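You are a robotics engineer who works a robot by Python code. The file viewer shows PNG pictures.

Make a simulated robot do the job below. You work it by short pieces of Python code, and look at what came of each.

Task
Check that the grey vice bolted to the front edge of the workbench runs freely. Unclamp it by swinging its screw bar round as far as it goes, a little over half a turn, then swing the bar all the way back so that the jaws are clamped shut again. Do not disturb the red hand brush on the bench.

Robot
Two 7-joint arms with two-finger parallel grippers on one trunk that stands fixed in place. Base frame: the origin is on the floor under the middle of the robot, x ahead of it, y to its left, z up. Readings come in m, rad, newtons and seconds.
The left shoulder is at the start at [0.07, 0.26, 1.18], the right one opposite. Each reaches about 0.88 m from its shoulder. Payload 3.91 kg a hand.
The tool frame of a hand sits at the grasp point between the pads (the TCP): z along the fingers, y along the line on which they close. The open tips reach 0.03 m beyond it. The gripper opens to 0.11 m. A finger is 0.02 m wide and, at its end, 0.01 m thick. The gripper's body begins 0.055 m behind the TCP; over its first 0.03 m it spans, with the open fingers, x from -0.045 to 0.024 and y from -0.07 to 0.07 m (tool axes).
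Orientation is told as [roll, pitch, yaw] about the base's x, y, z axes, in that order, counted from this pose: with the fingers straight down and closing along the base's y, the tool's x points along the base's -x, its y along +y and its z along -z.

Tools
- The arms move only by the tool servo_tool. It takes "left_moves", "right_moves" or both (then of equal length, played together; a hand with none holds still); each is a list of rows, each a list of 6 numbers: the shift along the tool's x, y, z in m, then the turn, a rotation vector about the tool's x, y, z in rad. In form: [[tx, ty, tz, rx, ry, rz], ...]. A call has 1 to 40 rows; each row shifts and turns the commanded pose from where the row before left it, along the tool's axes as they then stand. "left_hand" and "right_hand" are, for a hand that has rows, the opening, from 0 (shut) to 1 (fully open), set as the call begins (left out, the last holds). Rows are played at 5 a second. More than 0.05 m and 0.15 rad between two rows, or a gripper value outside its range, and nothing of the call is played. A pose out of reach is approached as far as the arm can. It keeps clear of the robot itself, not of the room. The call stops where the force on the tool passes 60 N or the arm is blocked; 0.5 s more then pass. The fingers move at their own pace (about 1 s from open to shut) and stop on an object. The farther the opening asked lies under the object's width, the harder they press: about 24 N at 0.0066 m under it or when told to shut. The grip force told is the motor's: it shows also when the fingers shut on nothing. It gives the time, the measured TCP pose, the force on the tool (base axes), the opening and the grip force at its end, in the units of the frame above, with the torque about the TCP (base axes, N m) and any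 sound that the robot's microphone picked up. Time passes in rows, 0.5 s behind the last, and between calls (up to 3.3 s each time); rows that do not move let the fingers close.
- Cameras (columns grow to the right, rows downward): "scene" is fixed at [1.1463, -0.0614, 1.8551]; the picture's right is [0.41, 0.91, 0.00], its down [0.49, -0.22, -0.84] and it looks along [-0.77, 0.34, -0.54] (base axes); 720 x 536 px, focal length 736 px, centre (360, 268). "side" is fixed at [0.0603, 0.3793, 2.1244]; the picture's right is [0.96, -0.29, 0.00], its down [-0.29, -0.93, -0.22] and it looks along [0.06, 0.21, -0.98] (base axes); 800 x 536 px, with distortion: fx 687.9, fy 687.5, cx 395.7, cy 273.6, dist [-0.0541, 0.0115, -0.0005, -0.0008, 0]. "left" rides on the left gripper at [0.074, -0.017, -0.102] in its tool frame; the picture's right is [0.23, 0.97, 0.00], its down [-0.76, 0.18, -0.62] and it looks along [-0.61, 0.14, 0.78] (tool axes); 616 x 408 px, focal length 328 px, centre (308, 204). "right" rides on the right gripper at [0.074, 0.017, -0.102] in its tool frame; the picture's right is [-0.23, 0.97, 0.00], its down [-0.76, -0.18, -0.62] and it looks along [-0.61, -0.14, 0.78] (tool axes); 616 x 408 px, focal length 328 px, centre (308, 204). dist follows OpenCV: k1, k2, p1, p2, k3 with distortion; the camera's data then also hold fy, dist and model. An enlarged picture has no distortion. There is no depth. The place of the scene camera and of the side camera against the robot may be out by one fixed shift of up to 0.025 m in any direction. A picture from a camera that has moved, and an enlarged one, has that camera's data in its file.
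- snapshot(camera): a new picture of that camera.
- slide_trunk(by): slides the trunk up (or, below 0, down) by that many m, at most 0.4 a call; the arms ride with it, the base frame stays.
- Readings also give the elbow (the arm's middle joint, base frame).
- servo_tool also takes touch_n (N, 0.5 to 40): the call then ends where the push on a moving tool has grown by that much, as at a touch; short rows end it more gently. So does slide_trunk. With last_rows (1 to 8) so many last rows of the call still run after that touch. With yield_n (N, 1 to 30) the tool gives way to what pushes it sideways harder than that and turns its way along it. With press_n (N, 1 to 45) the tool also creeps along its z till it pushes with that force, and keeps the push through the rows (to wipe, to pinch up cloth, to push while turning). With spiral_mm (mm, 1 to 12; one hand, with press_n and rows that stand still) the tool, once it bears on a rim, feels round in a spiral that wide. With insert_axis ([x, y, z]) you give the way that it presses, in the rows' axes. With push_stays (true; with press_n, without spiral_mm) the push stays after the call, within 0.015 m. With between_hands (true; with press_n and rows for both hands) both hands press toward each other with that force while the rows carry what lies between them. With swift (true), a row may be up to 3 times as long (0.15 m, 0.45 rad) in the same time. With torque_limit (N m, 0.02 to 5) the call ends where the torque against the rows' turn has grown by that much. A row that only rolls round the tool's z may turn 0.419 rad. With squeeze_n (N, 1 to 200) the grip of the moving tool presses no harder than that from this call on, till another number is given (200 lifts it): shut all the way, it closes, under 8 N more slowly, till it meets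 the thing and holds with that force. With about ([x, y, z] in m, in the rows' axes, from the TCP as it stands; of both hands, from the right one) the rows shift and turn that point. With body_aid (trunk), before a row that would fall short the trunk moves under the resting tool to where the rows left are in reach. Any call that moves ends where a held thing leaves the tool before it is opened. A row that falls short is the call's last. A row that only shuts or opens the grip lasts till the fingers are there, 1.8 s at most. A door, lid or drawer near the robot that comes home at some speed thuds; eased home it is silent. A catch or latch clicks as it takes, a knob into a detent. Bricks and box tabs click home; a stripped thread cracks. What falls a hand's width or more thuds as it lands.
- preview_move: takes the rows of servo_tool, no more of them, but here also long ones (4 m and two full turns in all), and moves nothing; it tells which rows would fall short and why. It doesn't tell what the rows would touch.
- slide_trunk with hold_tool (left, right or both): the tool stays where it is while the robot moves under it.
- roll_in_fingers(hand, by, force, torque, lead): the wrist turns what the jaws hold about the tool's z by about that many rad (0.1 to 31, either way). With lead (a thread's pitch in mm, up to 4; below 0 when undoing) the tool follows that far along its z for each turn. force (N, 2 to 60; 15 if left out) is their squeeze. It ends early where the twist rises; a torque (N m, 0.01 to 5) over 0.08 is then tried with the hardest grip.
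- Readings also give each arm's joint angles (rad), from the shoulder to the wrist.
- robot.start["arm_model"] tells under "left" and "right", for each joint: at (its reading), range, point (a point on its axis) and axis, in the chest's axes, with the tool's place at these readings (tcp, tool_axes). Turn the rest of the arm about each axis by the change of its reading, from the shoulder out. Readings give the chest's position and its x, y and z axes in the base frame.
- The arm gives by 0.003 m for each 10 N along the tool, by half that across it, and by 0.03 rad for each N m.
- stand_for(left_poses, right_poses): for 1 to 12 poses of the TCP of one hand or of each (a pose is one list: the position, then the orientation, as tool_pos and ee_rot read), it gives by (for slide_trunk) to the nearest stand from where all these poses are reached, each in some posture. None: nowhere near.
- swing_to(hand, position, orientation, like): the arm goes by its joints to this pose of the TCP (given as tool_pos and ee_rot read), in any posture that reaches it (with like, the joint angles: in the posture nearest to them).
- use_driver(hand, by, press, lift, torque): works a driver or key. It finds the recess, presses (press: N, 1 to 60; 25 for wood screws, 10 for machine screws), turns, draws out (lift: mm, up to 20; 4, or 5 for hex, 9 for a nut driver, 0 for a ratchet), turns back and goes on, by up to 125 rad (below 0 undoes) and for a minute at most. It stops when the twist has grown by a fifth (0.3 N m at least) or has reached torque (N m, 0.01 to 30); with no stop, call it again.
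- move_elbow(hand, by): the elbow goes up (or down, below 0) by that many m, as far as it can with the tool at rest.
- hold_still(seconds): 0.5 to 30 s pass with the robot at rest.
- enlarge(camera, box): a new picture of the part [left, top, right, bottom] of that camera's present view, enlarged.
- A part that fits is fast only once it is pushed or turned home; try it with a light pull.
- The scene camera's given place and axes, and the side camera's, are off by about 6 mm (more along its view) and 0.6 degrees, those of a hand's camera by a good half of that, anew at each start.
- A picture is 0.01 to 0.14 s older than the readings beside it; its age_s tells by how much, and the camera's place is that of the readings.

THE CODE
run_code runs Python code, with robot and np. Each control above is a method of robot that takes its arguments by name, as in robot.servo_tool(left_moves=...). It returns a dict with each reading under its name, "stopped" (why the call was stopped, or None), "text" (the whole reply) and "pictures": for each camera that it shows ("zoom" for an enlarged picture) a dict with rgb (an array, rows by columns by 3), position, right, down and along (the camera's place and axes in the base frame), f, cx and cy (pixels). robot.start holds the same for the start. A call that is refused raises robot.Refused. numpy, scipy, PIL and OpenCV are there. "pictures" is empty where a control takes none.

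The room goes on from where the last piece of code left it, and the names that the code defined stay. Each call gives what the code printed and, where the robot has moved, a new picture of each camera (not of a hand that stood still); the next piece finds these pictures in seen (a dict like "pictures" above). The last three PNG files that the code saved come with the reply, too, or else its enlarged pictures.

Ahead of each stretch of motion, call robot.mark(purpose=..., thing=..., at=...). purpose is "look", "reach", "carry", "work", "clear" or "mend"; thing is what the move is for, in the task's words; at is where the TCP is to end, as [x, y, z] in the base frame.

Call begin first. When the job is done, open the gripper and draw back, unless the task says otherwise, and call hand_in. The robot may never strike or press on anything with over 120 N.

Request:
begin()

```text
The code runs in /workdir/runs/start0.
time_s: 0.0
left_tool_pos: [0.378, 0.3963, 1.2214]
left_ee_rot: [0.0, 0.001, 0.0]
left_force: [0.0, -0.3, -0.6]
left_wrist_torque: [-0.06, 0.0, 0.02]
left_opening: 0.1101
left_grasp_force: 0.1
left_joint angles: [-0.112, 2.482, 0.456, 2.032, -1.248, 0.89, 2.464]
left_elbow: [0.1319, 0.4831, 1.4779]
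right_tool_pos: [0.3867, 0.0231, 1.2206]
right_ee_rot: [0.001, 0.0, 0.0]
right_force: [-0.2, -0.1, 0.1]
right_wrist_torque: [0.04, -0.02, 0.02]
right_opening: 0.1101
right_grasp_force: 0.0
right_joint angles: [2.756, -0.072, -2.107, 1.761, -0.606, 1.035, -2.67]
right_elbow: [0.2268, -0.2039, 1.5237]
trunk travel left (down, up): [-0.69, 0.25]
chest position: [-0.0008, -0.0005, 1.1782]
chest axes: [[1.0, -0.0002, -0.0001], [0.0002, 1.0, -0.0002], [0.0001, 0.0002, 1.0]]
at 0 s; pictures: scene, right, left, side
```

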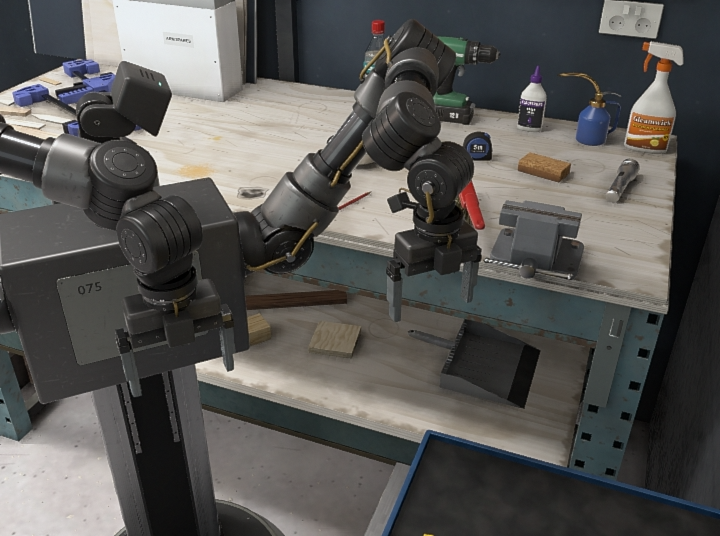

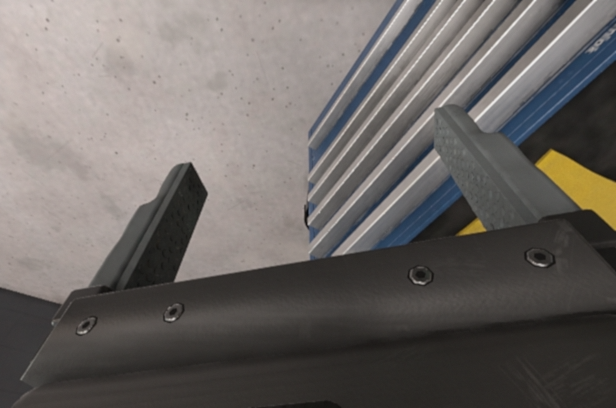

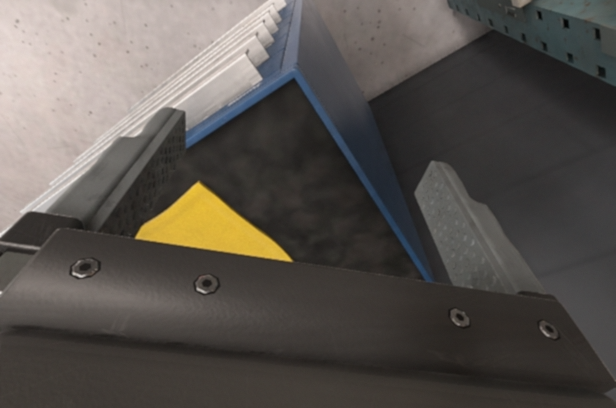

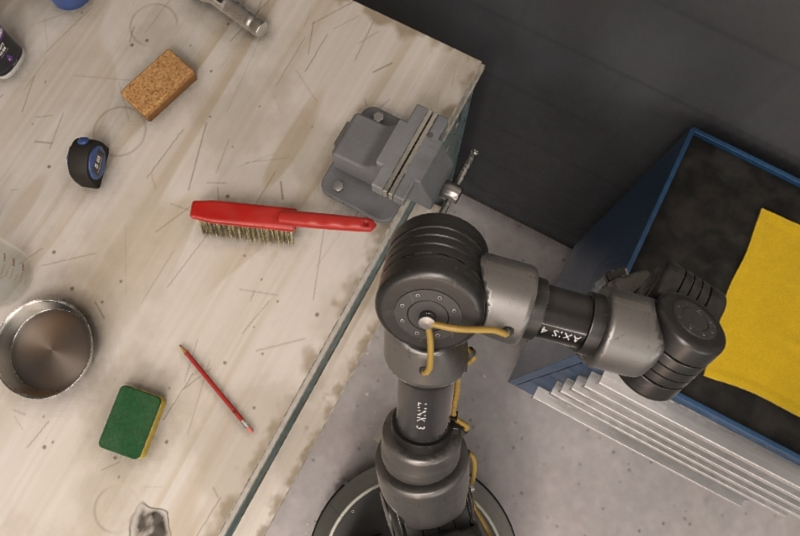

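```python
from PIL import Image
print(robot.start.keys())
print(robot.start["arm_model"])
for k,p in robot.start["pictures"].items():
    print(k,{a:b for a,b in p.items() if a!='rgb'})
z1=robot.enlarge(camera="scene",box=[470,185,600,295])
z2=robot.enlarge(camera="side",box=[370,90,510,230])
for z in (z1,z2):
    p=z['pictures']['zoom']
    print({a:b for a,b in p.items() if a!='rgb'},p['rgb'].shape)
Image.fromarray(z1['pictures']['zoom']['rgb']).save('z1.png')
Image.fromarray(z2['pictures']['zoom']['rgb']).save('z2.png')
```

```text
dict_keys(['stopped', 'text', 'time_s', 'left_tool_pos', 'left_ee_rot', 'left_force', 'left_wrist_torque', 'left_opening', 'left_grasp_force', 'left_joint angles', 'left_elbow', 'right_tool_pos', 'right_ee_rot', 'right_force', 'right_wrist_torque', 'right_opening', 'right_grasp_force', 'right_joint angles', 'right_elbow', 'trunk travel left (down, up)', 'chest position', 'chest axes', 'pictures', 'arm_model'])
{'left': {'at': [-0.11222, 2.48186, 0.45588, 2.03156, -1.24843, 0.89047, 2.46371], 'range': [[-1.15192, 2.96706], [-0.40143, 2.56563], [-2.56563, 2.56563], [0.03491, 2.51327], [-1.46608, 1.46608], [-2.00713, 2.00713], [-3.00197, 3.00197]], 'point': [[0.0699, 0.1876, 0.0001], [0.0699, 0.2599, 0.0001], [0.0799, 0.3295, 0.0893], [0.1319, 0.481, 0.3025], [0.3297, 0.3577, 0.2804], [0.3767, 0.3955, 0.2317], [0.3767, 0.3956, 0.1767]], 'axis': [[0.0, -1.0, -0.0002], [0.9937, 0.0, -0.1118], [-0.0883, -0.6128, -0.7853], [0.3759, 0.7096, -0.596], [-0.4892, -0.3942, -0.778], [-0.6273, 0.7787, -0.0001], [-0.0008, -0.0005, 1.0]], 'slides': [False, False, False, False, False, False, False], 'tcp': [0.3768, 0.3956, 0.0417], 'tool_axes': [[-1.0, -0.0003, -0.0008], [-0.0003, 1.0, 0.0005], [0.0008, 0.0005, -1.0]]}, 'right': {'at': [2.75553, -0.07121, -2.10696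, 1.76174, -0.60528, 1.03481, -2.66948], 'range': [[-1.15192, 2.96706], [-0.40143, 2.56563], [-2.56563, 2.56563], [0.03491, 2.51327], [-1.46608, 1.46608], [-2.00713, 2.00713], [-3.00197, 3.00197]], 'point': [[0.0699, -0.188, 0.0], [0.0699, -0.2604, 0.0], [0.1125, -0.2523, 0.1049], [0.2259, -0.2069, 0.342], [0.3261, -0.0075, 0.2712], [0.3854, 0.0229, 0.2317], [0.3855, 0.0229, 0.1767]], 'axis': [[0.0, -1.0, -0.0002], [0.9264, 0.0001, -0.3765], [0.3756, 0.0709, 0.9241], [-0.8101, 0.5095, 0.2901], [0.4542, 0.2325, 0.86], [-0.4553, 0.8903, -0.0002], [0.0006, 0.0001, -1.0]], 'slides': [False, False, False, False, False, False, False], 'tcp': [0.3855, 0.0229, 0.0417], 'tool_axes': [[-1.0, -0.0006, -0.0006], [-0.0006, 1.0, 0.0001], [0.0006, 0.0001, -1.0]]}}
scene {'position': array([ 1.1463, -0.0614,  1.8551]), 'right': array([0.4088, 0.9126, 0.    ]), 'down': array([ 0.4947, -0.2216, -0.8403]), 'along': array([-0.7669,  0.3436, -0.5421]), 'f': 736.3, 'cx': 360.0, 'cy': 268.0, 'age_s': 0.068}
right {'position': array([0.312 , 0.0398, 1.322 ]), 'right': array([ 2.278e-01,  9.737e-01, -6.000e-04]), 'down': array([ 0.7608, -0.1776,  0.6242]), 'along': array([ 0.6077, -0.1427, -0.7812]), 'f': 327.5, 'cx': 308.0, 'cy': 204.0, 'age_s': 0.032}
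left {'position': array([0.3029, 0.3781, 1.324 ]), 'right': array([-0.2265,  0.974 ,  0.    ]), 'down': array([0.7614, 0.1771, 0.6236]), 'along': array([ 0.6074,  0.1413, -0.7818]), 'f': 327.5, 'cx': 308.0, 'cy': 204.0, 'age_s': 0.022}
side {'position': array([0.0603, 0.3793, 2.1244]), 'right': array([ 0.9564, -0.2921,  0.    ]), 'down': array([-0.2851, -0.9333, -0.2183]), 'along': array([ 0.0638,  0.2087, -0.9759]), 'f': 687.9, 'cx': 395.7, 'cy': 273.6, 'fy': 687.5, 'dist': array([-0.0541,  0.0115, -0.0005, -0.0008,  0.    ]), 'model': 'radial', 'age_s': 0.047}
{'position': array([ 1.1463, -0.0614,  1.8551]), 'right': array([0.4088, 0.9126, 0.    ]), 'down': array([ 0.4947, -0.2216, -0.8403]), 'along': array([-0.7669,  0.3436, -0.5421]), 'f': 3587.9, 'cx': -492.7, 'cy': 404.4, 'age_s': 0.068} (536, 720, 3)
{'position': array([0.0603, 0.3793, 2.1244]), 'right': array([ 0.9564, -0.2921,  0.    ]), 'down': array([-0.2851, -0.9333, -0.2183]), 'along': array([ 0.0638,  0.2087, -0.9759]), 'f': 2622.1, 'cx': 230.0, 'cy': 703.7, 'age_s': 0.047} (538, 800, 3)
at 0 s; pictures: z1.png, z2.png
```

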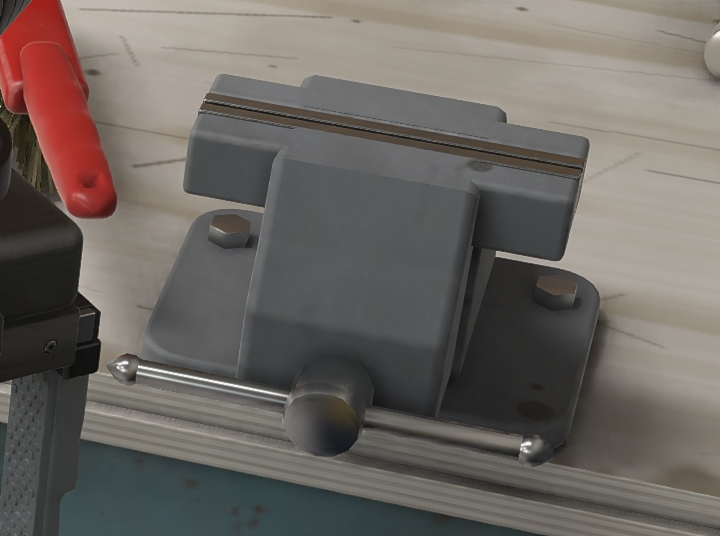

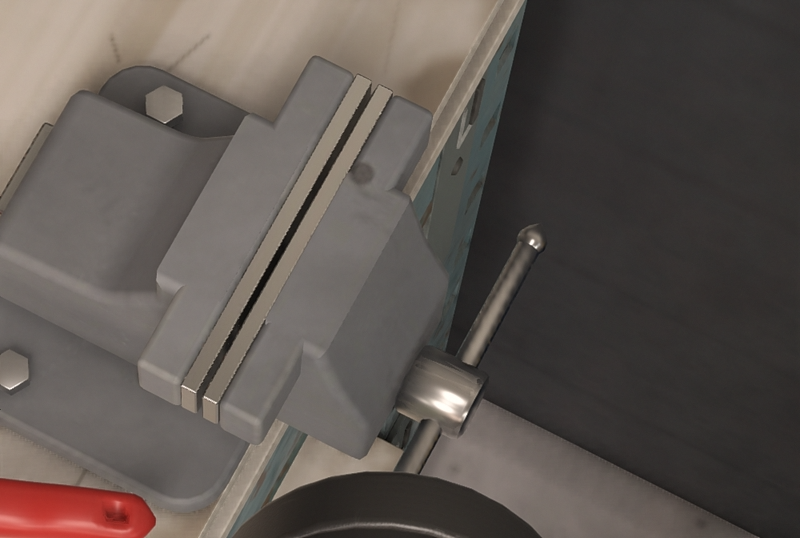

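```python
import cv2
def ray(p,u,v):
    if 'dist' in p:
        K=np.array([[p['f'],0,p['cx']],[0,p['fy'],p['cy']],[0,0,1]])
        x,y=cv2.undistortPoints(np.array([[[u,v]]],float),K,np.array(p['dist'])).ravel()
    else:
        x=(u-p['cx'])/p['f'];y=(v-p['cy'])/p['f']
    d=x*np.array(p['right'])+y*np.array(p['down'])+np.array(p['along'])
    return np.array(p['position']),d/np.linalg.norm(d)
def tri(*rs):
    A=np.zeros((3,3));b=np.zeros(3)
    for o,d in rs:
        M=np.eye(3)-np.outer(d,d);A+=M;b+=M@o
    x=np.linalg.solve(A,b)
    return x,[np.linalg.norm(np.cross(x-o,d)) for o,d in rs]
def proj(p,X):
    d=np.array(X)-p['position']
    x=d@p['right']/(d@p['along']);y=d@p['down']/(d@p['along'])
    return np.array([p['cx']+p['f']*x,p['cy']+p.get('fy',p['f'])*y])
def onz(r,z):
    o,d=r;return o+d*(z-o[2])/d[2]
np.set_printoptions(precision=4,suppress=True)
P1=z1['pictures']['zoom'];P2=z2['pictures']['zoom']
pts={'ballR':((533,449),(532,239)),'hubface':((322,424),(474,403)),'boltR':((557,285),(164,103)),'boltL':((229,224),(10,368)),
'jawR_front':((582,171),(385,88)),'jawL_front':((202,107),(211,399)),'jawR_back':((584,161),(364,77)),'jawL_back':((207,97),(189,386))}
for k,(a,b) in pts.items():
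    print(k,*tri(ray(P1,*a),ray(P2,*b)))
z3=robot.enlarge(camera="scene",box=[480,235,580,295])
z4=robot.enlarge(camera="side",box=[425,135,505,220])
Image.fromarray(z3['pictures']['zoom']['rgb']).save('z3.png')
Image.fromarray(z4['pictures']['zoom']['rgb']).save('z4.png')
```

```text
ballR [0.297  0.7376 1.1265] [np.float64(0.004404843286031367), np.float64(0.004404843286031282)]
hubface [0.2523 0.6769 1.1271] [np.float64(0.005370531432757723), np.float64(0.0053705314327575845)]
boltR [0.1741 0.8492 1.1025] [np.float64(0.004562207537555931), np.float64(0.004562207537555595)]
boltL [0.0797 0.7539 1.1039] [np.float64(0.005238429866327098), np.float64(0.005238429866327289)]
jawR_front [0.2446 0.7839 1.206 ] [np.float64(0.003292622965779674), np.float64(0.003292622965779909)]
jawL_front [0.1453 0.6835 1.2064] [np.float64(0.004318938893548093), np.float64(0.004318938893548421)]
jawR_back [0.2383 0.7903 1.2057] [np.float64(0.003632150298409056), np.float64(0.003632150298408973)]
jawL_back [0.1389 0.6904 1.2062] [np.float64(0.0046561382521029615), np.float64(0.004656138252102861)]
at 0 s; pictures: z3.png, z4.png
```

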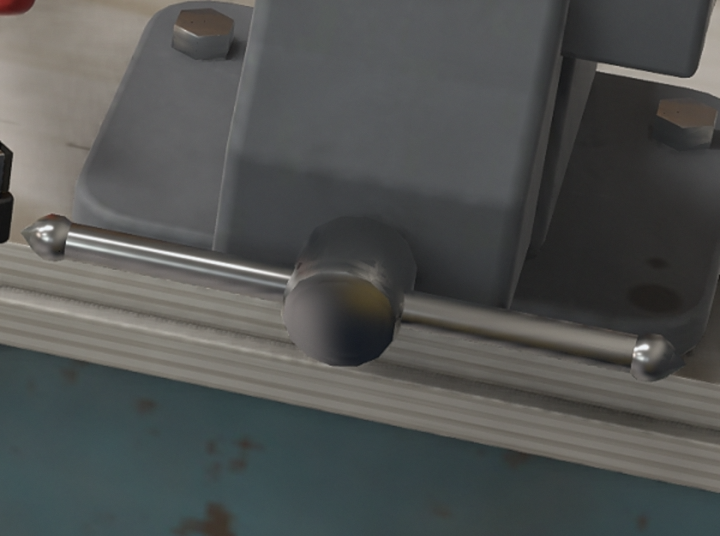

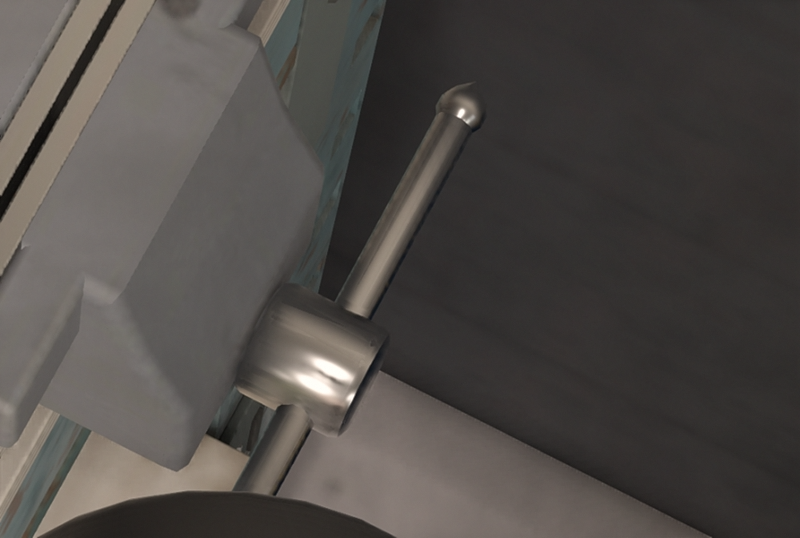

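```python
S=robot.start['pictures']['scene'];D=robot.start['pictures']['side'];L0=robot.start['pictures']['left']
for k,(a,b) in {'cab corner':((428,431),(694,128)),'bench corner':((668,304),(484,64))}.items():
    print(k,*tri(ray(S,*a),ray(D,*b)))
print('cab corner w/ left',tri(ray(S,428,431),ray(L0,296,69)),tri(ray(D,694,128),ray(L0,296,69)))
print('brush hole',tri(ray(P1,89,181),ray(P2,116,515)))
from PIL import ImageDraw
def overlay(p,X,name,r=3):
    im=Image.fromarray(p['rgb']).copy();d=ImageDraw.Draw(im)
    for x in X:
        u,v=proj(p,x);d.ellipse([u-r,v-r,u+r,v+r],outline=(0,255,0))
    im.save(name)
def tips(t):
    return [np.array(t)+[dx,s*dy,-0.03] for dx in(-.01,.01) for s in(-1,1) for dy in(.055,.065)]
z5=robot.enlarge(camera="scene",box=[370,240,500,335])['pictures']['zoom']
z6=robot.enlarge(camera="scene",box=[110,310,250,410])['pictures']['zoom']
overlay(z5,tips(robot.start['left_tool_pos']),'z5.png');overlay(z6,tips(robot.start['right_tool_pos']),'z6.png')
```

```text
cab corner [0.5485 0.4811 1.1871] [np.float64(0.17567350842946372), np.float64(0.17567350842946355)]
bench corner [0.3767 0.9054 1.0703] [np.float64(0.003894622016524646), np.float64(0.0038946220165249805)]
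cab corner w/ left (array([0.403 , 0.3907, 0.9823]), [np.float64(0.0020280097118709215), np.float64(0.002028009711871174)]) (array([0.0523, 0.3613, 2.1549]), [np.float64(0.012915165743679574), np.float64(0.01291516574367961)])
brush hole (array([0.1014, 0.666 , 1.1554]), [np.float64(0.004739714435630407), np.float64(0.004739714435630434)])
at 0 s; pictures: z5.png, z6.png
```

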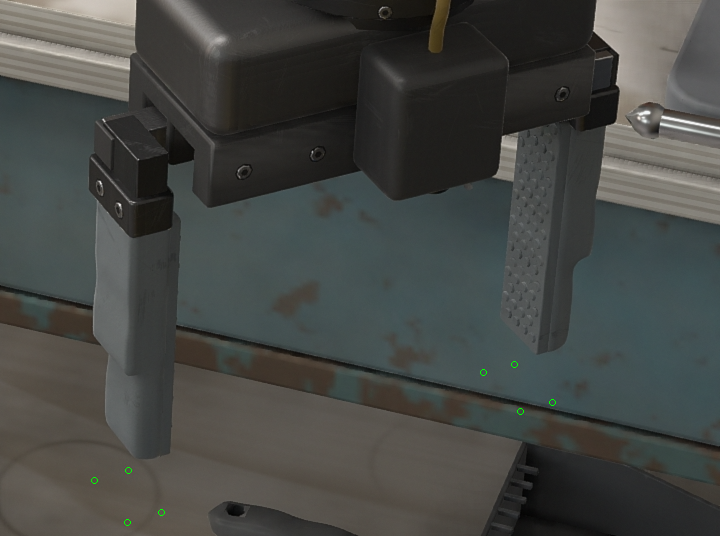

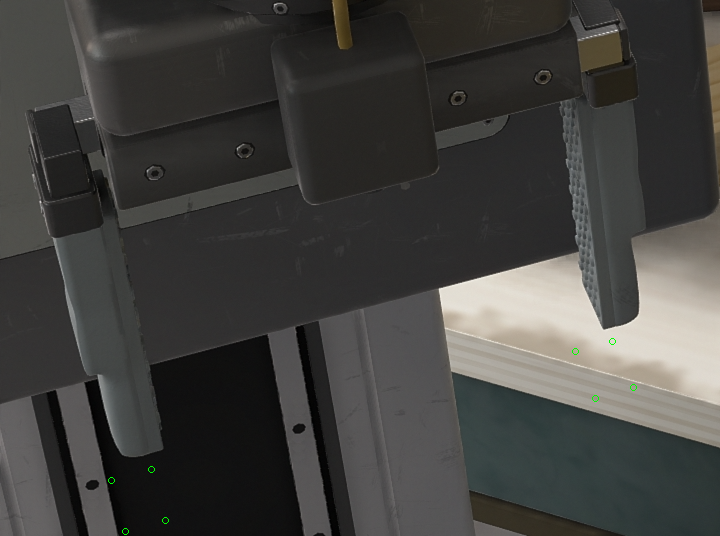

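```python
from scipy.spatial.transform import Rotation as Rot, Slerp
from scipy.optimize import least_squares
M=robot.start['arm_model']['left']
q0=np.array(M['at']);rng=np.array(M['range'])
def fk(q,chest=np.array([-0.0008,-0.0005,1.1782])):
    R=np.eye(3);t=np.zeros(3);P=[]
    for i in range(7):
        a=np.array(M['axis'][i]);a=a/np.linalg.norm(a);p=np.array(M['point'][i])
        P.append(R@p+t+chest)
        Ri=Rot.from_rotvec(a*(q[i]-q0[i])).as_matrix()
        t=t+R@(p-Ri@p);R=R@Ri
    return R@np.array(M['tcp'])+t+chest,R@np.array(M['tool_axes']).T,np.array(P)
R00=np.diag([-1.,1,-1])
def rpy2R(e): return Rot.from_euler('xyz',e).as_matrix()@R00
def R2rpy(R): return Rot.from_matrix(R@R00.T).as_euler('xyz')
def ik(p,R,qs,w=0.01,chest=np.array([-0.0008,-0.0005,1.1782])):
    def f(q):
        a,b,_=fk(q,chest);return np.r_[(a-p)*5,Rot.from_matrix(b@R.T).as_rotvec(),w*(q-qs)]
    r=least_squares(f,np.clip(qs,rng[:,0]+.021,rng[:,1]-.021),bounds=(rng[:,0]+.02,rng[:,1]-.02))
    return r.x,np.linalg.norm(r.fun[:6])
n=np.array([0.711,-0.703,0]);n/=np.linalg.norm(n);zin=-n;ub=np.array([-n[1],n[0],0]);up=np.array([0,0,1.])
C=np.array([0.2445,0.6845,1.127])+[0.006,-0.007,-0.012]
def poseat(th,side,sx,rad=0.05,back=0.02):
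    Rr=Rot.from_rotvec(zin*th).as_matrix()
    x=sx*ub;R=np.c_[x,np.cross(zin,x),zin]
    return C+Rr@(side*rad*ub)+n*back,Rr@R
p0,Rs,_=fk(q0)
for side in(1,-1):
  for sx in(1,-1):
    print('side',side,'sx',sx)
    p,R=poseat(0,side,sx,back=0.10)
    sl=Slerp([0,1],Rot.from_matrix([Rs,R]));q=q0.copy()
    print('turn',np.linalg.norm(Rot.from_matrix(R@Rs.T).as_rotvec()))
    for s in np.linspace(0,1,20):
        q,e=ik(p0+(p-p0)*s,sl(s).as_matrix(),q)
    print('pre',q,round(e,3),fk(q)[2][3])
    for i,th in enumerate(np.linspace(0,-3.8,20)):
        p,R=poseat(th,side,sx);q,e=ik(p,R,q)
        if i%4==0 or i==19:print(round(th,2),q,round(e,3),fk(q)[2][3])
```

```text
side 1 sx 1
turn 2.5906137679724064
pre [-0.782   2.5456 -0.1516  1.7708 -1.4461  0.1108 -0.3904] 0.624 [0.3096 0.4757 1.3772]
0.0 [-0.874   2.5456 -0.3168  1.7122 -1.4461  0.0935 -0.3976] 0.393 [0.324  0.4798 1.3533]
-0.8 [-0.746   2.5456 -0.3589  1.7821 -1.4461  0.064   0.3709] 0.466 [0.2988 0.4808 1.3842]
-1.6 [-0.6531  2.5456 -0.3853  1.9298 -1.4461  0.0653  1.2505] 0.529 [0.2782 0.4814 1.4045]
-2.4 [-0.6702  2.5456 -0.3714  2.0756 -1.4461  0.1076  2.2182] 0.519 [0.2823 0.4811 1.4009]
-3.2 [-0.7514  2.5456 -0.3316  2.0552 -1.4461  0.1796  2.982 ] 0.458 [0.3004 0.4801 1.3831]
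-3.8 [-0.8486  2.5456 -0.3564  1.6914 -1.4461  0.3506  2.982 ] 0.686 [0.3187 0.4807 1.3596]
side 1 sx -1
turn 1.7195490333367522
pre [-0.7816  2.5456 -0.1518  1.7707 -1.4461  0.1108  2.7507] 0.624 [0.3096 0.4757 1.3772]
0.0 [-0.8736  2.5456 -0.3169  1.7122 -1.4461  0.0935  2.7436] 0.393 [0.3239 0.4798 1.3534]
-0.8 [-0.7795  2.5456 -0.3818  1.4883 -1.4461  0.2137  2.982 ] 0.605 [0.3051 0.4814 1.3763]
-1.6 [-1.1319  2.5456 -0.9561  0.7516 -1.4461  1.1511  2.982 ] 1.052 [0.3473 0.4928 1.2893]
-2.4 [-1.1319  2.5456 -1.6726  0.8203 -1.4461  1.9871  2.982 ] 1.466 [0.3355 0.4974 1.307 ]
-3.2 [-1.1319  2.5456 -1.7424  1.0262 -1.4461  1.9871  2.982 ] 2.01 [0.3348 0.4971 1.309 ]
-3.8 [-1.1319  2.5456 -1.8174  1.2123 -1.4461  1.9871  2.982 ] 2.47 [0.334  0.4967 1.3112]
side -1 sx 1
turn 2.5906137679724064
pre [-0.6869  2.5456 -0.1201  2.1585 -1.4461  0.2639 -0.0273] 0.663 [0.2901 0.4749 1.3994]
0.0 [-0.7689  2.5456 -0.3206  2.1279 -1.4461  0.1479 -0.0485] 0.447 [0.3042 0.4799 1.3791]
-0.8 [-0.89    2.5456 -0.2713  2.0509 -1.4461  0.1599  0.7672] 0.374 [0.3276 0.4787 1.3494]
-1.6 [-0.9611  2.5456 -0.2586  1.8933 -1.4461  0.1469  1.4603] 0.342 [0.3393 0.4784 1.3306]
-2.4 [-0.9525  2.5456 -0.2799  1.7544 -1.4461  0.123   2.1097] 0.351 [0.3376 0.4789 1.3329]
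-3.2 [-0.8651  2.5456 -0.3201  1.7134 -1.4461  0.091   2.7963] 0.397 [0.3223 0.4799 1.3556]
-3.8 [-0.7857  2.5456 -0.3657  1.5557 -1.4461  0.1725  2.982 ] 0.533 [0.3066 0.481  1.3749]
side -1 sx -1
turn 1.7195490333367522
pre [-0.671   2.5456 -0.138   2.1095 -1.4461  0.2681  2.982 ] 0.67 [0.2863 0.4753 1.4027]
0.0 [-0.751   2.5456 -0.3303  2.0829 -1.4461  0.1662  2.982 ] 0.454 [0.3003 0.4801 1.3832]
-0.8 [-0.9084  2.5456 -0.3712  1.5682 -1.4461  0.4148  2.982 ] 0.761 [0.3288 0.4811 1.3444]
-1.6 [-1.1319  2.5456 -0.6009  0.926  -1.4461  0.8981  2.982 ] 1.16 [0.3545 0.4863 1.2842]
-2.4 [-1.1319  2.5456 -1.3521  0.6902 -1.4461  1.8574  2.982 ] 1.559 [0.34   0.4969 1.2982]
-3.2 [-1.1319  2.5456 -1.6109  0.7058 -1.4461  1.9871  2.982 ] 1.965 [0.3363 0.4975 1.3052]
-3.8 [-1.1319  2.5456 -1.7823  0.8433 -1.4461  1.9871  2.982 ] 2.374 [0.3344 0.4969 1.3102]
at 0 s; pictures: none, as the robot has not moved
```

```python
rs=np.random.default_rng(0)
ch0=np.array([-0.0008,-0.0005,1.1782])
def margin(q): return np.minimum(q-rng[:,0],rng[:,1]-q)
for dz in(-0.4,-0.3,-0.2,-0.1,0,0.1,0.2,0.25):
    p,R=poseat(-1.7,1,1,rad=0.0);sol=[]
    for k in range(30):
        qs=rs.uniform(rng[:,0],rng[:,1]);q,e=ik(p,R,qs,w=0.002,chest=ch0+[0,0,dz])
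        if e<0.003:sol.append(q)
    print('dz',dz,len(sol))
    sol.sort(key=lambda q:fk(q)[2][3][2])
    last=None
    for q in sol:
        el=fk(q,ch0+[0,0,dz])[2][3]
        if last is None or np.linalg.norm(el-last)>0.05 or q is sol[-1]:
            print('  ',q.round(2),el.round(2),margin(q)[:6].min().round(2));last=el
```

```text
dz -0.4 9
   [1.81 0.4  0.06 1.29 1.45 0.42 1.76] [0.4  0.41 0.89] 0.02
   [ 1.95 -0.01  0.88  1.51  0.35  0.79  1.21] [0.41 0.28 0.94] 0.39
   [ 2.13 -0.1   1.29  1.51 -0.27  0.8   0.89] [0.39 0.25 0.99] 0.3
   [ 2.3  -0.1   1.64  1.46 -0.76  0.73  0.63] [0.35 0.25 1.03] 0.3
   [ 2.56  0.04  2.21  1.29 -1.45  0.42  0.3 ] [0.29 0.3  1.08] 0.02
dz -0.3 9
   [1.5  0.42 0.16 1.62 1.45 0.36 1.71] [0.41 0.42 0.89] 0.02
   [1.59 0.15 0.56 1.71 0.92 0.56 1.54] [0.44 0.33 0.91] 0.55
   [ 2.12 -0.16  1.6   1.75 -0.5   0.64  1.  ] [0.39 0.23 1.08] 0.24
   [ 2.33 -0.1   1.95  1.7  -0.95  0.55  0.83] [0.35 0.25 1.13] 0.3
dz -0.2 12
   [1.23 0.38 0.29 1.82 1.45 0.35 1.77] [0.41 0.41 0.89] 0.02
   [1.32 0.17 0.58 1.87 1.05 0.47 1.68] [0.43 0.34 0.91] 0.42
   [1.43 0.03 0.8  1.9  0.73 0.53 1.6 ] [0.45 0.29 0.95] 0.43
   [ 1.61 -0.11  1.11  1.92  0.3   0.58  1.48] [0.45 0.25 1.01] 0.29
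   [ 1.76 -0.17  1.36  1.92 -0.02  0.58  1.38] [0.44 0.23 1.06] 0.24
dz -0.1 12
   [1.04 0.2  0.57 1.94 1.25 0.4  1.9 ] [0.4  0.35 0.92] 0.21
   [1.17 0.03 0.82 1.97 0.89 0.47 1.82] [0.43 0.29 0.95] 0.43
   [ 1.41 -0.13  1.21  1.99  0.38  0.53  1.71] [0.45 0.24 1.03] 0.27
   [ 1.57 -0.17  1.43  2.    0.09  0.54  1.64] [0.45 0.22 1.08] 0.23
   [ 1.79 -0.17  1.76  1.99 -0.31  0.53  1.54] [0.44 0.23 1.16] 0.24
   [ 2.06 -0.05  2.16  1.97 -0.83  0.48  1.42] [0.41 0.27 1.24] 0.35
   [ 2.2   0.09  2.41  1.95 -1.16  0.42  1.35] [0.39 0.31 1.28] 0.15
   [ 2.27  0.18  2.55  1.93 -1.35  0.37  1.32] [0.37 0.34 1.3 ] 0.02
dz 0 13
   [0.79 0.2  0.56 1.9  1.45 0.34 2.17] [0.35 0.35 0.94] 0.02
   [ 0.99 -0.03  0.93  1.95  0.94  0.47  2.08] [0.4  0.27 0.99] 0.37
   [ 1.39 -0.18  1.53  1.98  0.18  0.55  1.89] [0.44 0.22 1.11] 0.22
   [ 1.66 -0.13  1.94  1.98 -0.33  0.54  1.77] [0.45 0.24 1.2 ] 0.27
   [ 1.99  0.14  2.51  1.94 -1.1   0.44  1.59] [0.42 0.33 1.31] 0.06
   [ 2.01  0.17  2.55  1.93 -1.15  0.42  1.58] [0.41 0.34 1.31] 0.02
dz 0.1 7
   [0.66 0.11 0.69 1.78 1.45 0.35 2.48] [0.32 0.32 1.  ] 0.02
   [ 1.14 -0.17  1.51  1.88  0.41  0.59  2.2 ] [0.41 0.22 1.12] 0.23
   [ 1.56 -0.05  2.19  1.88 -0.47  0.58  1.92] [0.45 0.27 1.26] 0.35
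   [ 1.72  0.12  2.5   1.85 -0.91  0.51  1.79] [0.44 0.32 1.31] 0.06
   [ 1.74  0.15  2.55  1.84 -0.97  0.5   1.77] [0.44 0.33 1.32] 0.02
dz 0.2 10
   [0.59 0.05 0.82 1.55 1.45 0.37 2.82] [0.3  0.3  1.08] 0.02
   [ 0.9  -0.14  1.42  1.67  0.72  0.64  2.56] [0.37 0.24 1.15] 0.26
   [ 1.15 -0.14  1.86  1.7   0.14  0.7   2.31] [0.41 0.24 1.22] 0.26
dz 0.25 11
   [0.61 0.01 0.96 1.41 1.37 0.45 2.98] [0.3  0.29 1.13] 0.09
   [ 1.05 -0.12  1.84  1.58  0.24  0.76  2.45] [0.39 0.24 1.23] 0.28
   [ 1.28  0.02  2.34  1.56 -0.49  0.74  2.1 ] [0.42 0.29 1.3 ] 0.23
   [ 1.34  0.12  2.55  1.53 -0.79  0.68  1.95] [0.43 0.32 1.32] 0.02
at 0 s; pictures: none, as the robot has not moved
```

```python
def mintilt(p,dz,mg=0.06):
    def f(q):
        a,b,_=fk(q,ch0+[0,0,dz]);return np.r_[(a-p)*50,b[:,2]-zin,0.001*(q-q0)]
    r=least_squares(f,np.clip(q0,rng[:,0]+mg+.001,rng[:,1]-mg-.001),bounds=(rng[:,0]+mg,rng[:,1]-mg))
    a,b,P=fk(r.x,ch0+[0,0,dz])
    return np.degrees(np.arccos(b[:,2]@zin)).round(1),np.array([b[:,2]@ub,b[2,2]]).round(2),r.x.round(2),P[3].round(2)
for dz in(-0.3,-0.2,-0.1,0,0.1,0.2,0.25):
    for th in(0,-1.6,-3.4):
        print(dz,th,*mintilt(poseat(th,1,1)[0],dz))
# joint-linear path of posture change
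for dz in (0,0.25):
    p,R=poseat(0,1,-1,back=0.12)
    qg,e=ik(p,R,np.array([1.2,-0.1,2.0,1.6,0,0.7,-2.3]),w=0.002,chest=ch0+[0,0,dz]);print(dz,qg,e)
    for s in np.linspace(0,1,11):
        a,b,P=fk(q0+(qg-q0)*s,ch0+[0,0,dz]);print(round(s,1),a.round(2),P[3].round(2),P[5].round(2))
```

```text
-0.3 0 63.8 [ 0.9  -0.05] [ 0.37  2.51 -0.13  2.07 -1.41 -0.6   2.94] [-0.01  0.49  1.17]
-0.3 -1.6 69.6 [0.92 0.17] [ 0.58  2.51 -0.1   2.21 -1.41 -0.75 -2.94] [-0.07  0.49  1.15]
-0.3 -3.4 76.3 [0.97 0.04] [ 0.79  2.51 -0.14  2.45 -1.41 -0.58  2.94] [-0.12  0.49  1.11]
-0.2 0 60.8 [ 0.8  -0.36] [ 0.26  2.51 -0.2   2.11 -1.41 -0.35  2.94] [0.02 0.49 1.28]
-0.2 -1.6 70.3 [ 0.93 -0.16] [ 0.57  2.51 -0.18  2.31 -1.41 -0.49  2.94] [-0.07  0.49  1.25]
-0.2 -3.4 75.0 [ 0.88 -0.4 ] [ 0.71  2.51 -0.2   2.45 -1.41 -0.2   2.34] [-0.1   0.49  1.23]
-0.1 0 51.3 [ 0.54 -0.57] [-0.05  2.51 -0.24  2.05 -1.41 -0.12  0.82] [0.11 0.49 1.38]
-0.1 -1.6 64.7 [ 0.74 -0.52] [ 0.37  2.51 -0.24  2.29 -1.41 -0.2   2.18] [-0.01  0.49  1.37]
-0.1 -3.4 63.5 [ 0.55 -0.71] [ 0.33  2.51 -0.27  2.39 -1.41  0.03  0.35] [-0.    0.49  1.37]
0 0 37.2 [ 0.26 -0.55] [-0.5   2.51 -0.22  1.93 -1.41  0.04  0.55] [0.24 0.49 1.43]
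0 -1.6 50.0 [ 0.37 -0.67] [-0.08  2.51 -0.26  2.18 -1.41  0.04  0.39] [0.12 0.49 1.47]
0 -3.4 41.2 [ 0.12 -0.65] [-0.34  2.51 -0.23  2.24 -1.41  0.19  0.28] [0.2  0.49 1.45]
0.1 0 25.7 [ 0.11 -0.42] [-0.95  2.51 -0.13  1.76 -1.41  0.12  2.38] [0.33 0.49 1.43]
0.1 -1.6 32.8 [ 0.1  -0.53] [-0.64  2.51 -0.19  2.03 -1.41  0.14  0.41] [0.27 0.49 1.5 ]
0.1 -3.4 25.4 [-0.03 -0.43] [-0.91  2.51 -0.1   2.08 -1.41  0.22  0.33] [0.33 0.49 1.44]
0.2 0 35.4 [ 0.15 -0.56] [-1.09  2.38 -0.02  1.73 -1.27 -0.03 -2.69] [0.33 0.52 1.48]
0.2 -1.6 22.7 [ 0.06 -0.38] [-1.09  2.51 -0.06  1.89 -1.41  0.13  2.94] [0.35 0.49 1.49]
0.2 -3.4 34.6 [-0.01 -0.57] [-1.09  2.39 -0.01  2.01 -1.27  0.06 -2.8 ] [0.33 0.52 1.48]
0.25 0 45.9 [ 0.18 -0.7 ] [-1.09  2.28 -0.    1.74 -1.11 -0.12  2.75] [0.3  0.55 1.51]
0.25 -1.6 32.9 [ 0.07 -0.54] [-1.09  2.4  -0.02  1.88 -1.3   0.04 -2.73] [0.33 0.51 1.53]
0.25 -3.4 45.6 [ 0.   -0.71] [-1.09  2.27 -0.01  1.98 -1.13 -0.05  2.91] [0.3  0.55 1.51]
0 [ 1.4628 -0.26    1.5935  1.7113  0.1061  0.9035 -2.9627] 3.2964252287254866e-06
0.0 [0.38 0.4  1.22] [0.13 0.48 1.48] [0.38 0.4  1.41]
0.1 [0.39 0.37 1.27] [0.08 0.55 1.42] [0.34 0.44 1.44]
0.2 [0.38 0.37 1.35] [0.06 0.61 1.33] [0.29 0.49 1.46]
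0.3 [0.33 0.39 1.43] [0.07 0.63 1.24] [0.24 0.55 1.46]
0.4 [0.26 0.44 1.48] [0.11 0.64 1.15] [0.19 0.61 1.43]
0.5 [0.18 0.51 1.49] [0.17 0.61 1.08] [0.17 0.66 1.37]
0.6 [0.13 0.59 1.45] [0.25 0.56 1.03] [0.19 0.69 1.3 ]
0.7 [0.12 0.66 1.36] [0.33 0.49 1.02] [0.24 0.7  1.22]
0.8 [0.17 0.7  1.26] [0.39 0.4  1.04] [0.32 0.67 1.16]
0.9 [0.26 0.69 1.17] [0.43 0.3  1.08] [0.42 0.6  1.12]
1.0 [0.37 0.63 1.11] [0.44 0.19 1.14] [0.51 0.5  1.11]
0.25 [ 1.1727 -0.1215  1.9316  1.2973  0.0877  1.0997 -2.5023] 4.347770921294837e-06
0.0 [0.38 0.4  1.47] [0.13 0.48 1.73] [0.38 0.4  1.66]
0.1 [0.4  0.37 1.54] [0.09 0.55 1.67] [0.34 0.44 1.7 ]
0.2 [0.38 0.37 1.63] [0.07 0.6  1.59] [0.29 0.5  1.73]
0.3 [0.33 0.41 1.71] [0.07 0.63 1.5 ] [0.23 0.57 1.74]
0.4 [0.25 0.48 1.76] [0.09 0.64 1.41] [0.18 0.65 1.7 ]
0.5 [0.16 0.59 1.75] [0.14 0.62 1.33] [0.15 0.72 1.62]
0.6 [0.1  0.69 1.66] [0.2  0.58 1.27] [0.15 0.77 1.5 ]
0.7 [0.1  0.76 1.53] [0.27 0.52 1.23] [0.2  0.78 1.37]
0.8 [0.15 0.79 1.37] [0.33 0.44 1.22] [0.29 0.74 1.25]
0.9 [0.25 0.74 1.22] [0.39 0.34 1.24] [0.4  0.64 1.16]
1.0 [0.37 0.63 1.12] [0.41 0.24 1.27] [0.51 0.5  1.12]
at 0 s; pictures: none, as the robot has not moved
```

```python
def cur(r): return np.array(r['left_tool_pos']),rpy2R(r['left_ee_rot'])
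def rows_from(p,R,poses):
    out=[]
    for a,b in poses:
        out.append([*map(float,R.T@(a-p)),*map(float,Rot.from_matrix(R.T@b).as_rotvec())]);p,R=a,b
    return out
def line(p,R,p1,R1,dl=0.03,da=0.12,N=None):
    if N is None:N=int(max(1,np.ceil(np.linalg.norm(p1-p)/dl),np.ceil(np.linalg.norm(Rot.from_matrix(R.T@R1).as_rotvec())/da)))
    sl=Slerp([0,1],Rot.from_matrix([R,R1]))
    return [(p+(p1-p)*s,sl(s).as_matrix()) for s in np.linspace(0,1,N+1)[1:]]
p,R=cur(robot.start)
for sx in(-1,1):
    rows=rows_from(p,R,line(p,R,*poseat(0,1,sx,back=0.12)))
    print(sx,robot.preview_move(left_moves=rows)['text'])
ps=[[*map(float,a),*map(float,R2rpy(b))] for a,b in [poseat(th,1,-1) for th in np.linspace(0,-3.7,8)]+[poseat(0,1,-1,back=0.12)]]
print(np.array(ps))
print(robot.stand_for(left_poses=ps)['text'])
# wall and cabinet
print('wall foot',onz(ray(D,572,248),0),onz(ray(D,470,200),0),onz(ray(L0,370,100),0),onz(ray(L0,490,33),0))
print('cab',onz(ray(D,694,128),0.975),onz(ray(D,799,178),0.975),onz(ray(D,799,450),0.975))
```

```text
-1 left hand would fall short: row 3, 4, 5, 6, 7, 8, 9, 10, 11, 12, 13, 14, 15 (row 3: joint 2, 5 at its end (1 is at the shoulder); short by 0.003 m and 0.017 rad; another posture of the arm reaches the last pose; with body_aid the robot looks for a place from which the rows are in reach)
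1 left hand would fall short: row 4, 5, 6, 7, 8, 9, 10, 11, 12, 13, 14, 15, 16, 17, 18, 19, 20, 21, 22 (row 4: joint 2, 5 at its end (1 is at the shoulder); short by 0.004 m and 0.052 rad; another posture of the arm reaches the last pose; with body_aid the robot looks for a place from which the rows are in reach)
[[ 0.2999  0.699   1.115   1.5708  0.      0.7911]
 [ 0.2951  0.6941  1.1402  1.5708 -0.5286  0.7911]
 [ 0.282   0.6809  1.1585  1.5708 -1.0571  0.7911]
 [ 0.2642  0.6629  1.165  -1.5708 -1.5559 -2.3505]
 [ 0.2465  0.6451  1.1578 -1.5708 -1.0273 -2.3505]
 [ 0.2338  0.6322  1.1389 -1.5708 -0.4987 -2.3505]
 [ 0.2296  0.6279  1.1135 -1.5708  0.0298 -2.3505]
 [ 0.2349  0.6333  1.0885 -1.5708  0.5584 -2.3505]
 [ 0.371   0.6287  1.115   1.5708  0.      0.7911]]
by: 0.0
wall foot [0.7641 0.7489 0.    ] [0.5015 0.9974 0.    ] [0.739  0.7422 0.    ] [0.4033 1.0836 0.    ]
cab [0.7348 0.7262 0.975 ] [0.883  0.5814 0.975 ] [0.6863 0.1438 0.975 ]
at 0 s; pictures: scene, side
```

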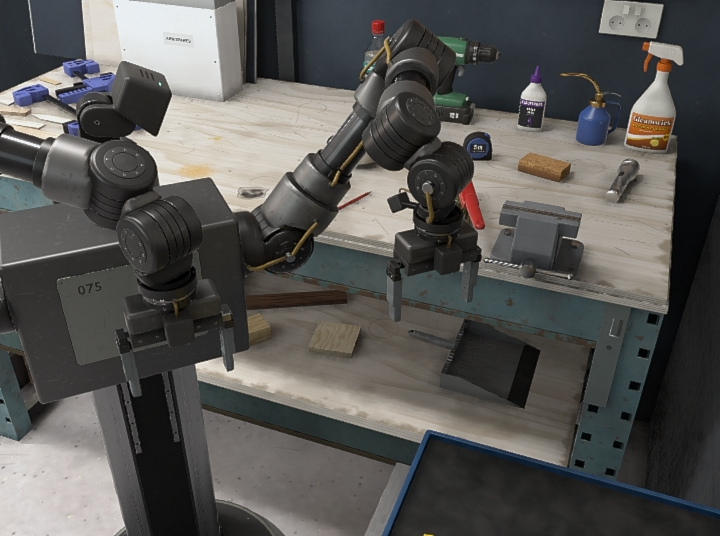

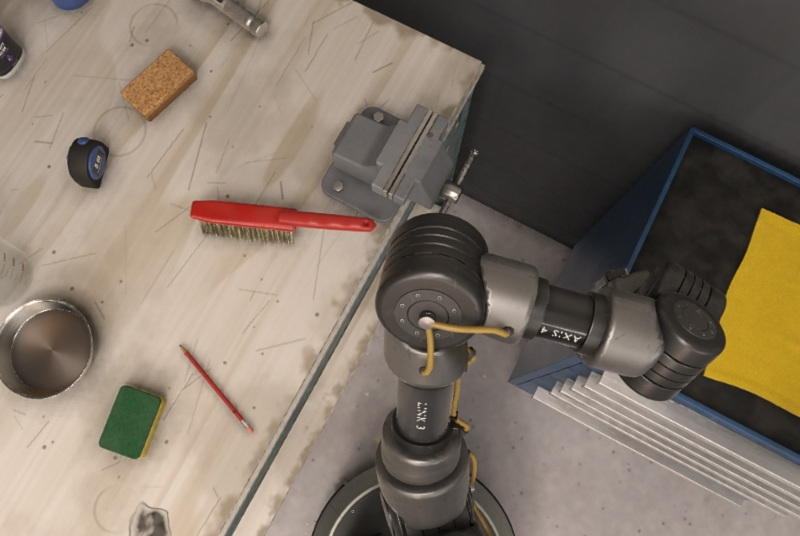

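```python
dz=0.23;ch=ch0+[0,0,dz]
def dev(qg):
    a0=fk(q0,ch)[0];a1=fk(qg,ch)[0];d=0;lo=9;le=9
    for s in np.linspace(0,1,31):
        a,b,P=fk(q0+(qg-q0)*s,ch)
        t=np.clip((a-a0)@(a1-a0)/((a1-a0)@(a1-a0)),0,1);d=max(d,np.linalg.norm(a-a0-t*(a1-a0)));lo=min(lo,P[5][2]);le=min(le,np.linalg.norm(P[3]-[0.15,0.67,1.194]))
    return round(d,2),round(lo,2),round(le,2)
for back,h in((0.15,0.15),(0.18,0.10),(0.2,0.15)):
    p,R=poseat(0,1,-1,back=back);p=p+[0,0,h]
    for seed in([0.6,0.05,0.9,1.4,1.3,0.5,-1.8],[0.9,-0.1,1.4,1.4,0.7,0.9,-2.2],[1.2,-0.1,2.0,1.6,0,0.7,-2.3]):
        qg,e=ik(p,R,np.array(seed),w=0.002,chest=ch);print(back,h,qg.round(2),round(e,4),dev(qg),fk(qg,ch)[2][3].round(2))
for seed in([0.6,0.05,0.9,1.4,1.3,0.5,-1.8],[0.9,-0.1,1.4,1.4,0.7,0.9,-2.2],[1.2,-0.1,2.0,1.6,0,0.7,-2.3]):
    q=np.array(seed)
    for i,th in enumerate(np.linspace(0.2,-3.8,21)):
        q,e=ik(*poseat(th,1,-1),q,chest=ch)
        if i%5==0:print(round(th,2),q.round(2),round(e,4),fk(q,ch)[2][3].round(2))
```

```text
0.15 0.15 [ 0.99 -0.06  0.79  1.41  1.45  0.72 -2.14] 0.0 (np.float64(0.36), np.float64(1.27), np.float64(0.11)) [0.4  0.26 1.22]
0.15 0.15 [ 1.17 -0.22  1.24  1.54  0.84  0.94 -2.43] 0.0 (np.float64(0.37), np.float64(1.27), np.float64(0.11)) [0.42 0.2  1.27]
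0.15 0.15 [ 1.39 -0.28  1.71  1.6   0.12  1.01 -2.79] 0.0 (np.float64(0.4), np.float64(1.26), np.float64(0.12)) [0.43 0.19 1.34]
0.18 0.1 [ 1.04 -0.11  0.98  1.24  1.45  0.86 -1.92] 0.0 (np.float64(0.4), np.float64(1.22), np.float64(0.11)) [0.41 0.24 1.23]
0.18 0.1 [ 1.19 -0.24  1.38  1.4   0.84  1.06 -2.26] 0.0 (np.float64(0.4), np.float64(1.22), np.float64(0.11)) [0.42 0.2  1.27]
0.18 0.1 [ 1.34 -0.28  1.78  1.48  0.13  1.13 -2.68] 0.0 (np.float64(0.41), np.float64(1.21), np.float64(0.12)) [0.43 0.18 1.32]
0.2 0.15 [ 1.11 -0.14  0.92  1.29  1.45  0.9  -2.02] 0.0 (np.float64(0.39), np.float64(1.26), np.float64(0.11)) [0.42 0.23 1.26]
0.2 0.15 [ 1.24 -0.27  1.3   1.44  0.87  1.08 -2.35] 0.0 (np.float64(0.39), np.float64(1.26), np.float64(0.12)) [0.42 0.19 1.29]
0.2 0.15 [ 1.4  -0.32  1.71  1.51  0.15  1.15 -2.76] 0.0 (np.float64(0.39), np.float64(1.26), np.float64(0.12)) [0.43 0.17 1.34]
0.2 [ 0.72  0.12  0.98  1.17  1.39  0.5  -1.98] 0.0001 [0.33 0.33 1.14]
-0.8 [ 0.75  0.03  1.03  1.45  1.23  0.52 -1.25] 0.0 [0.34 0.3  1.14]
-1.8 [ 0.74 -0.1   1.1   1.72  1.07  0.51 -0.42] 0.0 [0.33 0.25 1.14]
-2.8 [ 0.73 -0.2   1.26  1.79  0.92  0.53  0.6 ] 0.0 [0.33 0.21 1.13]
-3.8 [ 0.8  -0.2   1.48  1.65  0.75  0.64  1.68] 0.0 [0.34 0.21 1.15]
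0.2 [ 0.92 -0.01  1.47  1.35  0.78  0.78 -2.33] 0.0 [0.37 0.29 1.18]
-0.8 [ 1.03 -0.08  1.57  1.57  0.52  0.73 -1.58] 0.0 [0.39 0.26 1.21]
-1.8 [ 1.1  -0.18  1.72  1.78  0.3   0.65 -0.7 ] 0.0 [0.4  0.22 1.23]
-2.8 [ 1.13 -0.21  1.92  1.84  0.11  0.63  0.33] 0.0 [0.41 0.21 1.24]
-3.8 [ 1.15 -0.13  2.12  1.69 -0.1   0.71  1.32] 0.0 [0.41 0.23 1.24]
0.2 [ 1.11 -0.02  1.88  1.42  0.13  0.86 -2.7 ] 0.0001 [0.4  0.28 1.23]
-0.8 [ 1.27 -0.04  2.03  1.59 -0.15  0.77 -1.9 ] 0.0 [0.43 0.27 1.28]
-1.8 [ 1.38 -0.06  2.22  1.78 -0.37  0.64 -0.95] 0.0 [0.44 0.26 1.32]
-2.8 [ 1.4  -0.02  2.43  1.82 -0.56  0.6   0.1 ] 0.0 [0.44 0.27 1.32]
-3.8 [ 1.32  0.05  2.55  1.66 -0.7   0.65  1.06] 0.0 [0.43 0.3  1.29]
at 0 s; pictures: none, as the robot has not moved
```

```python
def show(r):
    print(r['stopped'],'t',r['time_s'])
    for k in('left_tool_pos','left_ee_rot','left_force','left_wrist_torque','left_opening','left_grasp_force','left_joint angles','left_elbow','chest position'):print('  ',k,r.get(k))
pA,RA=poseat(0,1,-1,back=0.15);pA=pA+[0,0,0.13]
qg,e=ik(pA,RA,np.array([1.1,-0.2,1.3,1.5,0.85,0.94,-2.35]),w=0.002,chest=ch);print(qg,e)
robot.mark(purpose="reach",thing="screw bar of the grey vice",at=[float(v) for v in pA])
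r=robot.slide_trunk(by=0.23);show(r)
try:
    r=robot.swing_to(hand="left",position=[float(v) for v in pA],orientation=[float(v) for v in R2rpy(RA)],like=[float(v) for v in qg]);print(r['text'])
except robot.Refused as ex: print('refused',ex)
```

```text
[ 1.1505 -0.2186  1.2654  1.5085  0.8553  0.9469 -2.365 ] 1.6843832014256537e-07
None t 3.3
   left_tool_pos [0.3774, 0.3976, 1.4518]
   left_ee_rot [0.0, 0.001, 0.0]
   left_force [0.2, -0.2, -0.5]
   left_wrist_torque [0.01, 0.0, 0.02]
   left_opening 0.1101
   left_grasp_force 0.0
   left_joint angles [-0.113, 2.48, 0.457, 2.033, -1.248, 0.888, 2.464]
   left_elbow [0.1319, 0.4833, 1.712]
   chest position [0.0004, -0.0, 1.4109]
time_s: 11.4
left_tool_pos: [0.3936, 0.6074, 1.2451]
left_ee_rot: [1.569, -0.001, 0.789]
left_force: [0.5, -0.4, -0.4]
left_wrist_torque: [0.01, 0.01, 0.04]
left_opening: 0.1101
left_grasp_force: 0.1
left_joint angles: [1.14, -0.218, 1.246, 1.51, 0.881, 0.935, -2.353]
left_elbow: [0.4132, 0.2084, 1.2631]
right_tool_pos: [0.3868, 0.024, 1.4516]
right_ee_rot: [0.001, 0.0, 0.0]
right_force: [0.0, -0.3, -0.3]
right_wrist_torque: [0.02, -0.03, 0.02]
right_opening: 0.1101
right_grasp_force: 0.1
right_joint angles: [2.754, -0.072, -2.107, 1.763, -0.606, 1.035, -2.67]
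right_elbow: [0.2235, -0.2082, 1.7517]
trunk travel left (down, up): [-0.92, 0.02]
chest position: [0.001, -0.0002, 1.409]
chest axes: [[1.0, 0.0, -0.0002], [0.0, 1.0, -0.0001], [0.0002, 0.0001, 1.0]]
at 11 s; pictures: scene, right, left, side
```

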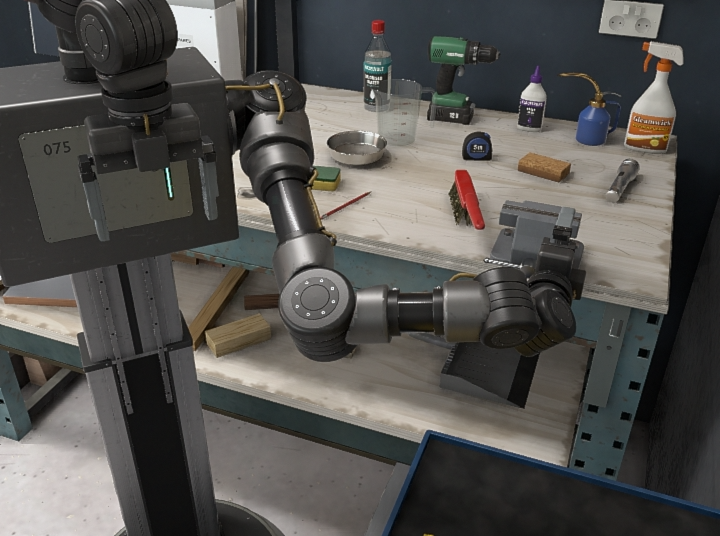

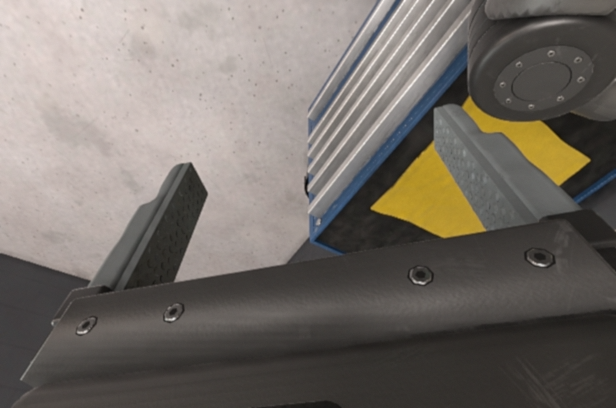

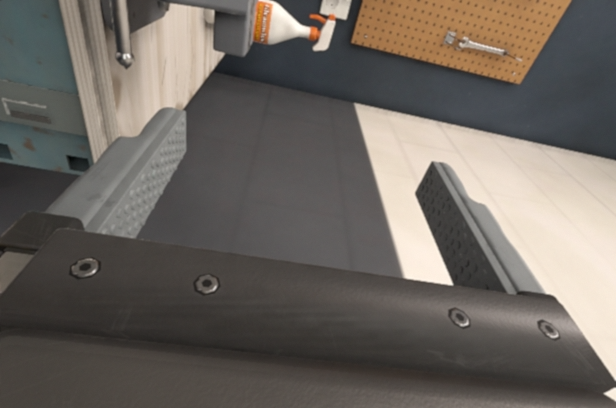

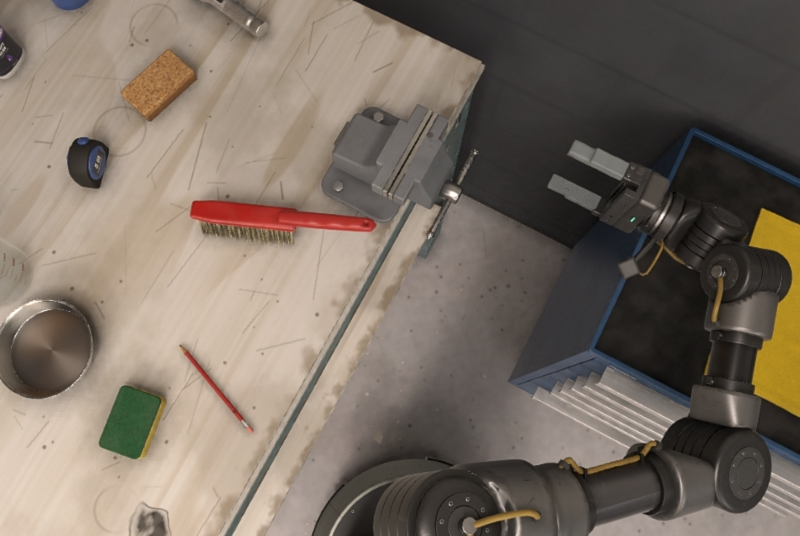

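```python
rA=r;LA=seen['left']
print({a:b for a,b in LA.items() if a!='rgb'})
zs=robot.enlarge(camera="side",box=[530,125,650,225])['pictures']['zoom']
zb=robot.enlarge(camera="side",box=[370,100,520,250])['pictures']['zoom']
zl=robot.enlarge(camera="left",box=[80,0,280,120])['pictures']['zoom']
p,R=cur(r)
T=[p+R@np.array([dx,s*dy,0.03]) for dx in(-.01,.01) for s in(-1,1) for dy in(.055,.065)]
overlay(zs,T,'a.png');Image.fromarray(zb['rgb']).save('b.png');Image.fromarray(zl['rgb']).save('c.png')
print([proj(zs,t).round(0) for t in T])
```

```text
{'position': array([0.4139, 0.4823, 1.2287]), 'right': array([-0.1607, -0.16  ,  0.9739]), 'down': array([0.9788, 0.1009, 0.1781]), 'along': array([-0.1267,  0.982 ,  0.1404]), 'f': 327.5, 'cx': 308.0, 'cy': 204.0, 'age_s': 0.026}
[array([214., 329.]), array([206., 342.]), array([317., 172.]), array([328., 156.]), array([183., 391.]), array([175., 403.]), array([283., 241.]), array([293., 226.])]
at 11 s; pictures: a.png, b.png, c.png
```

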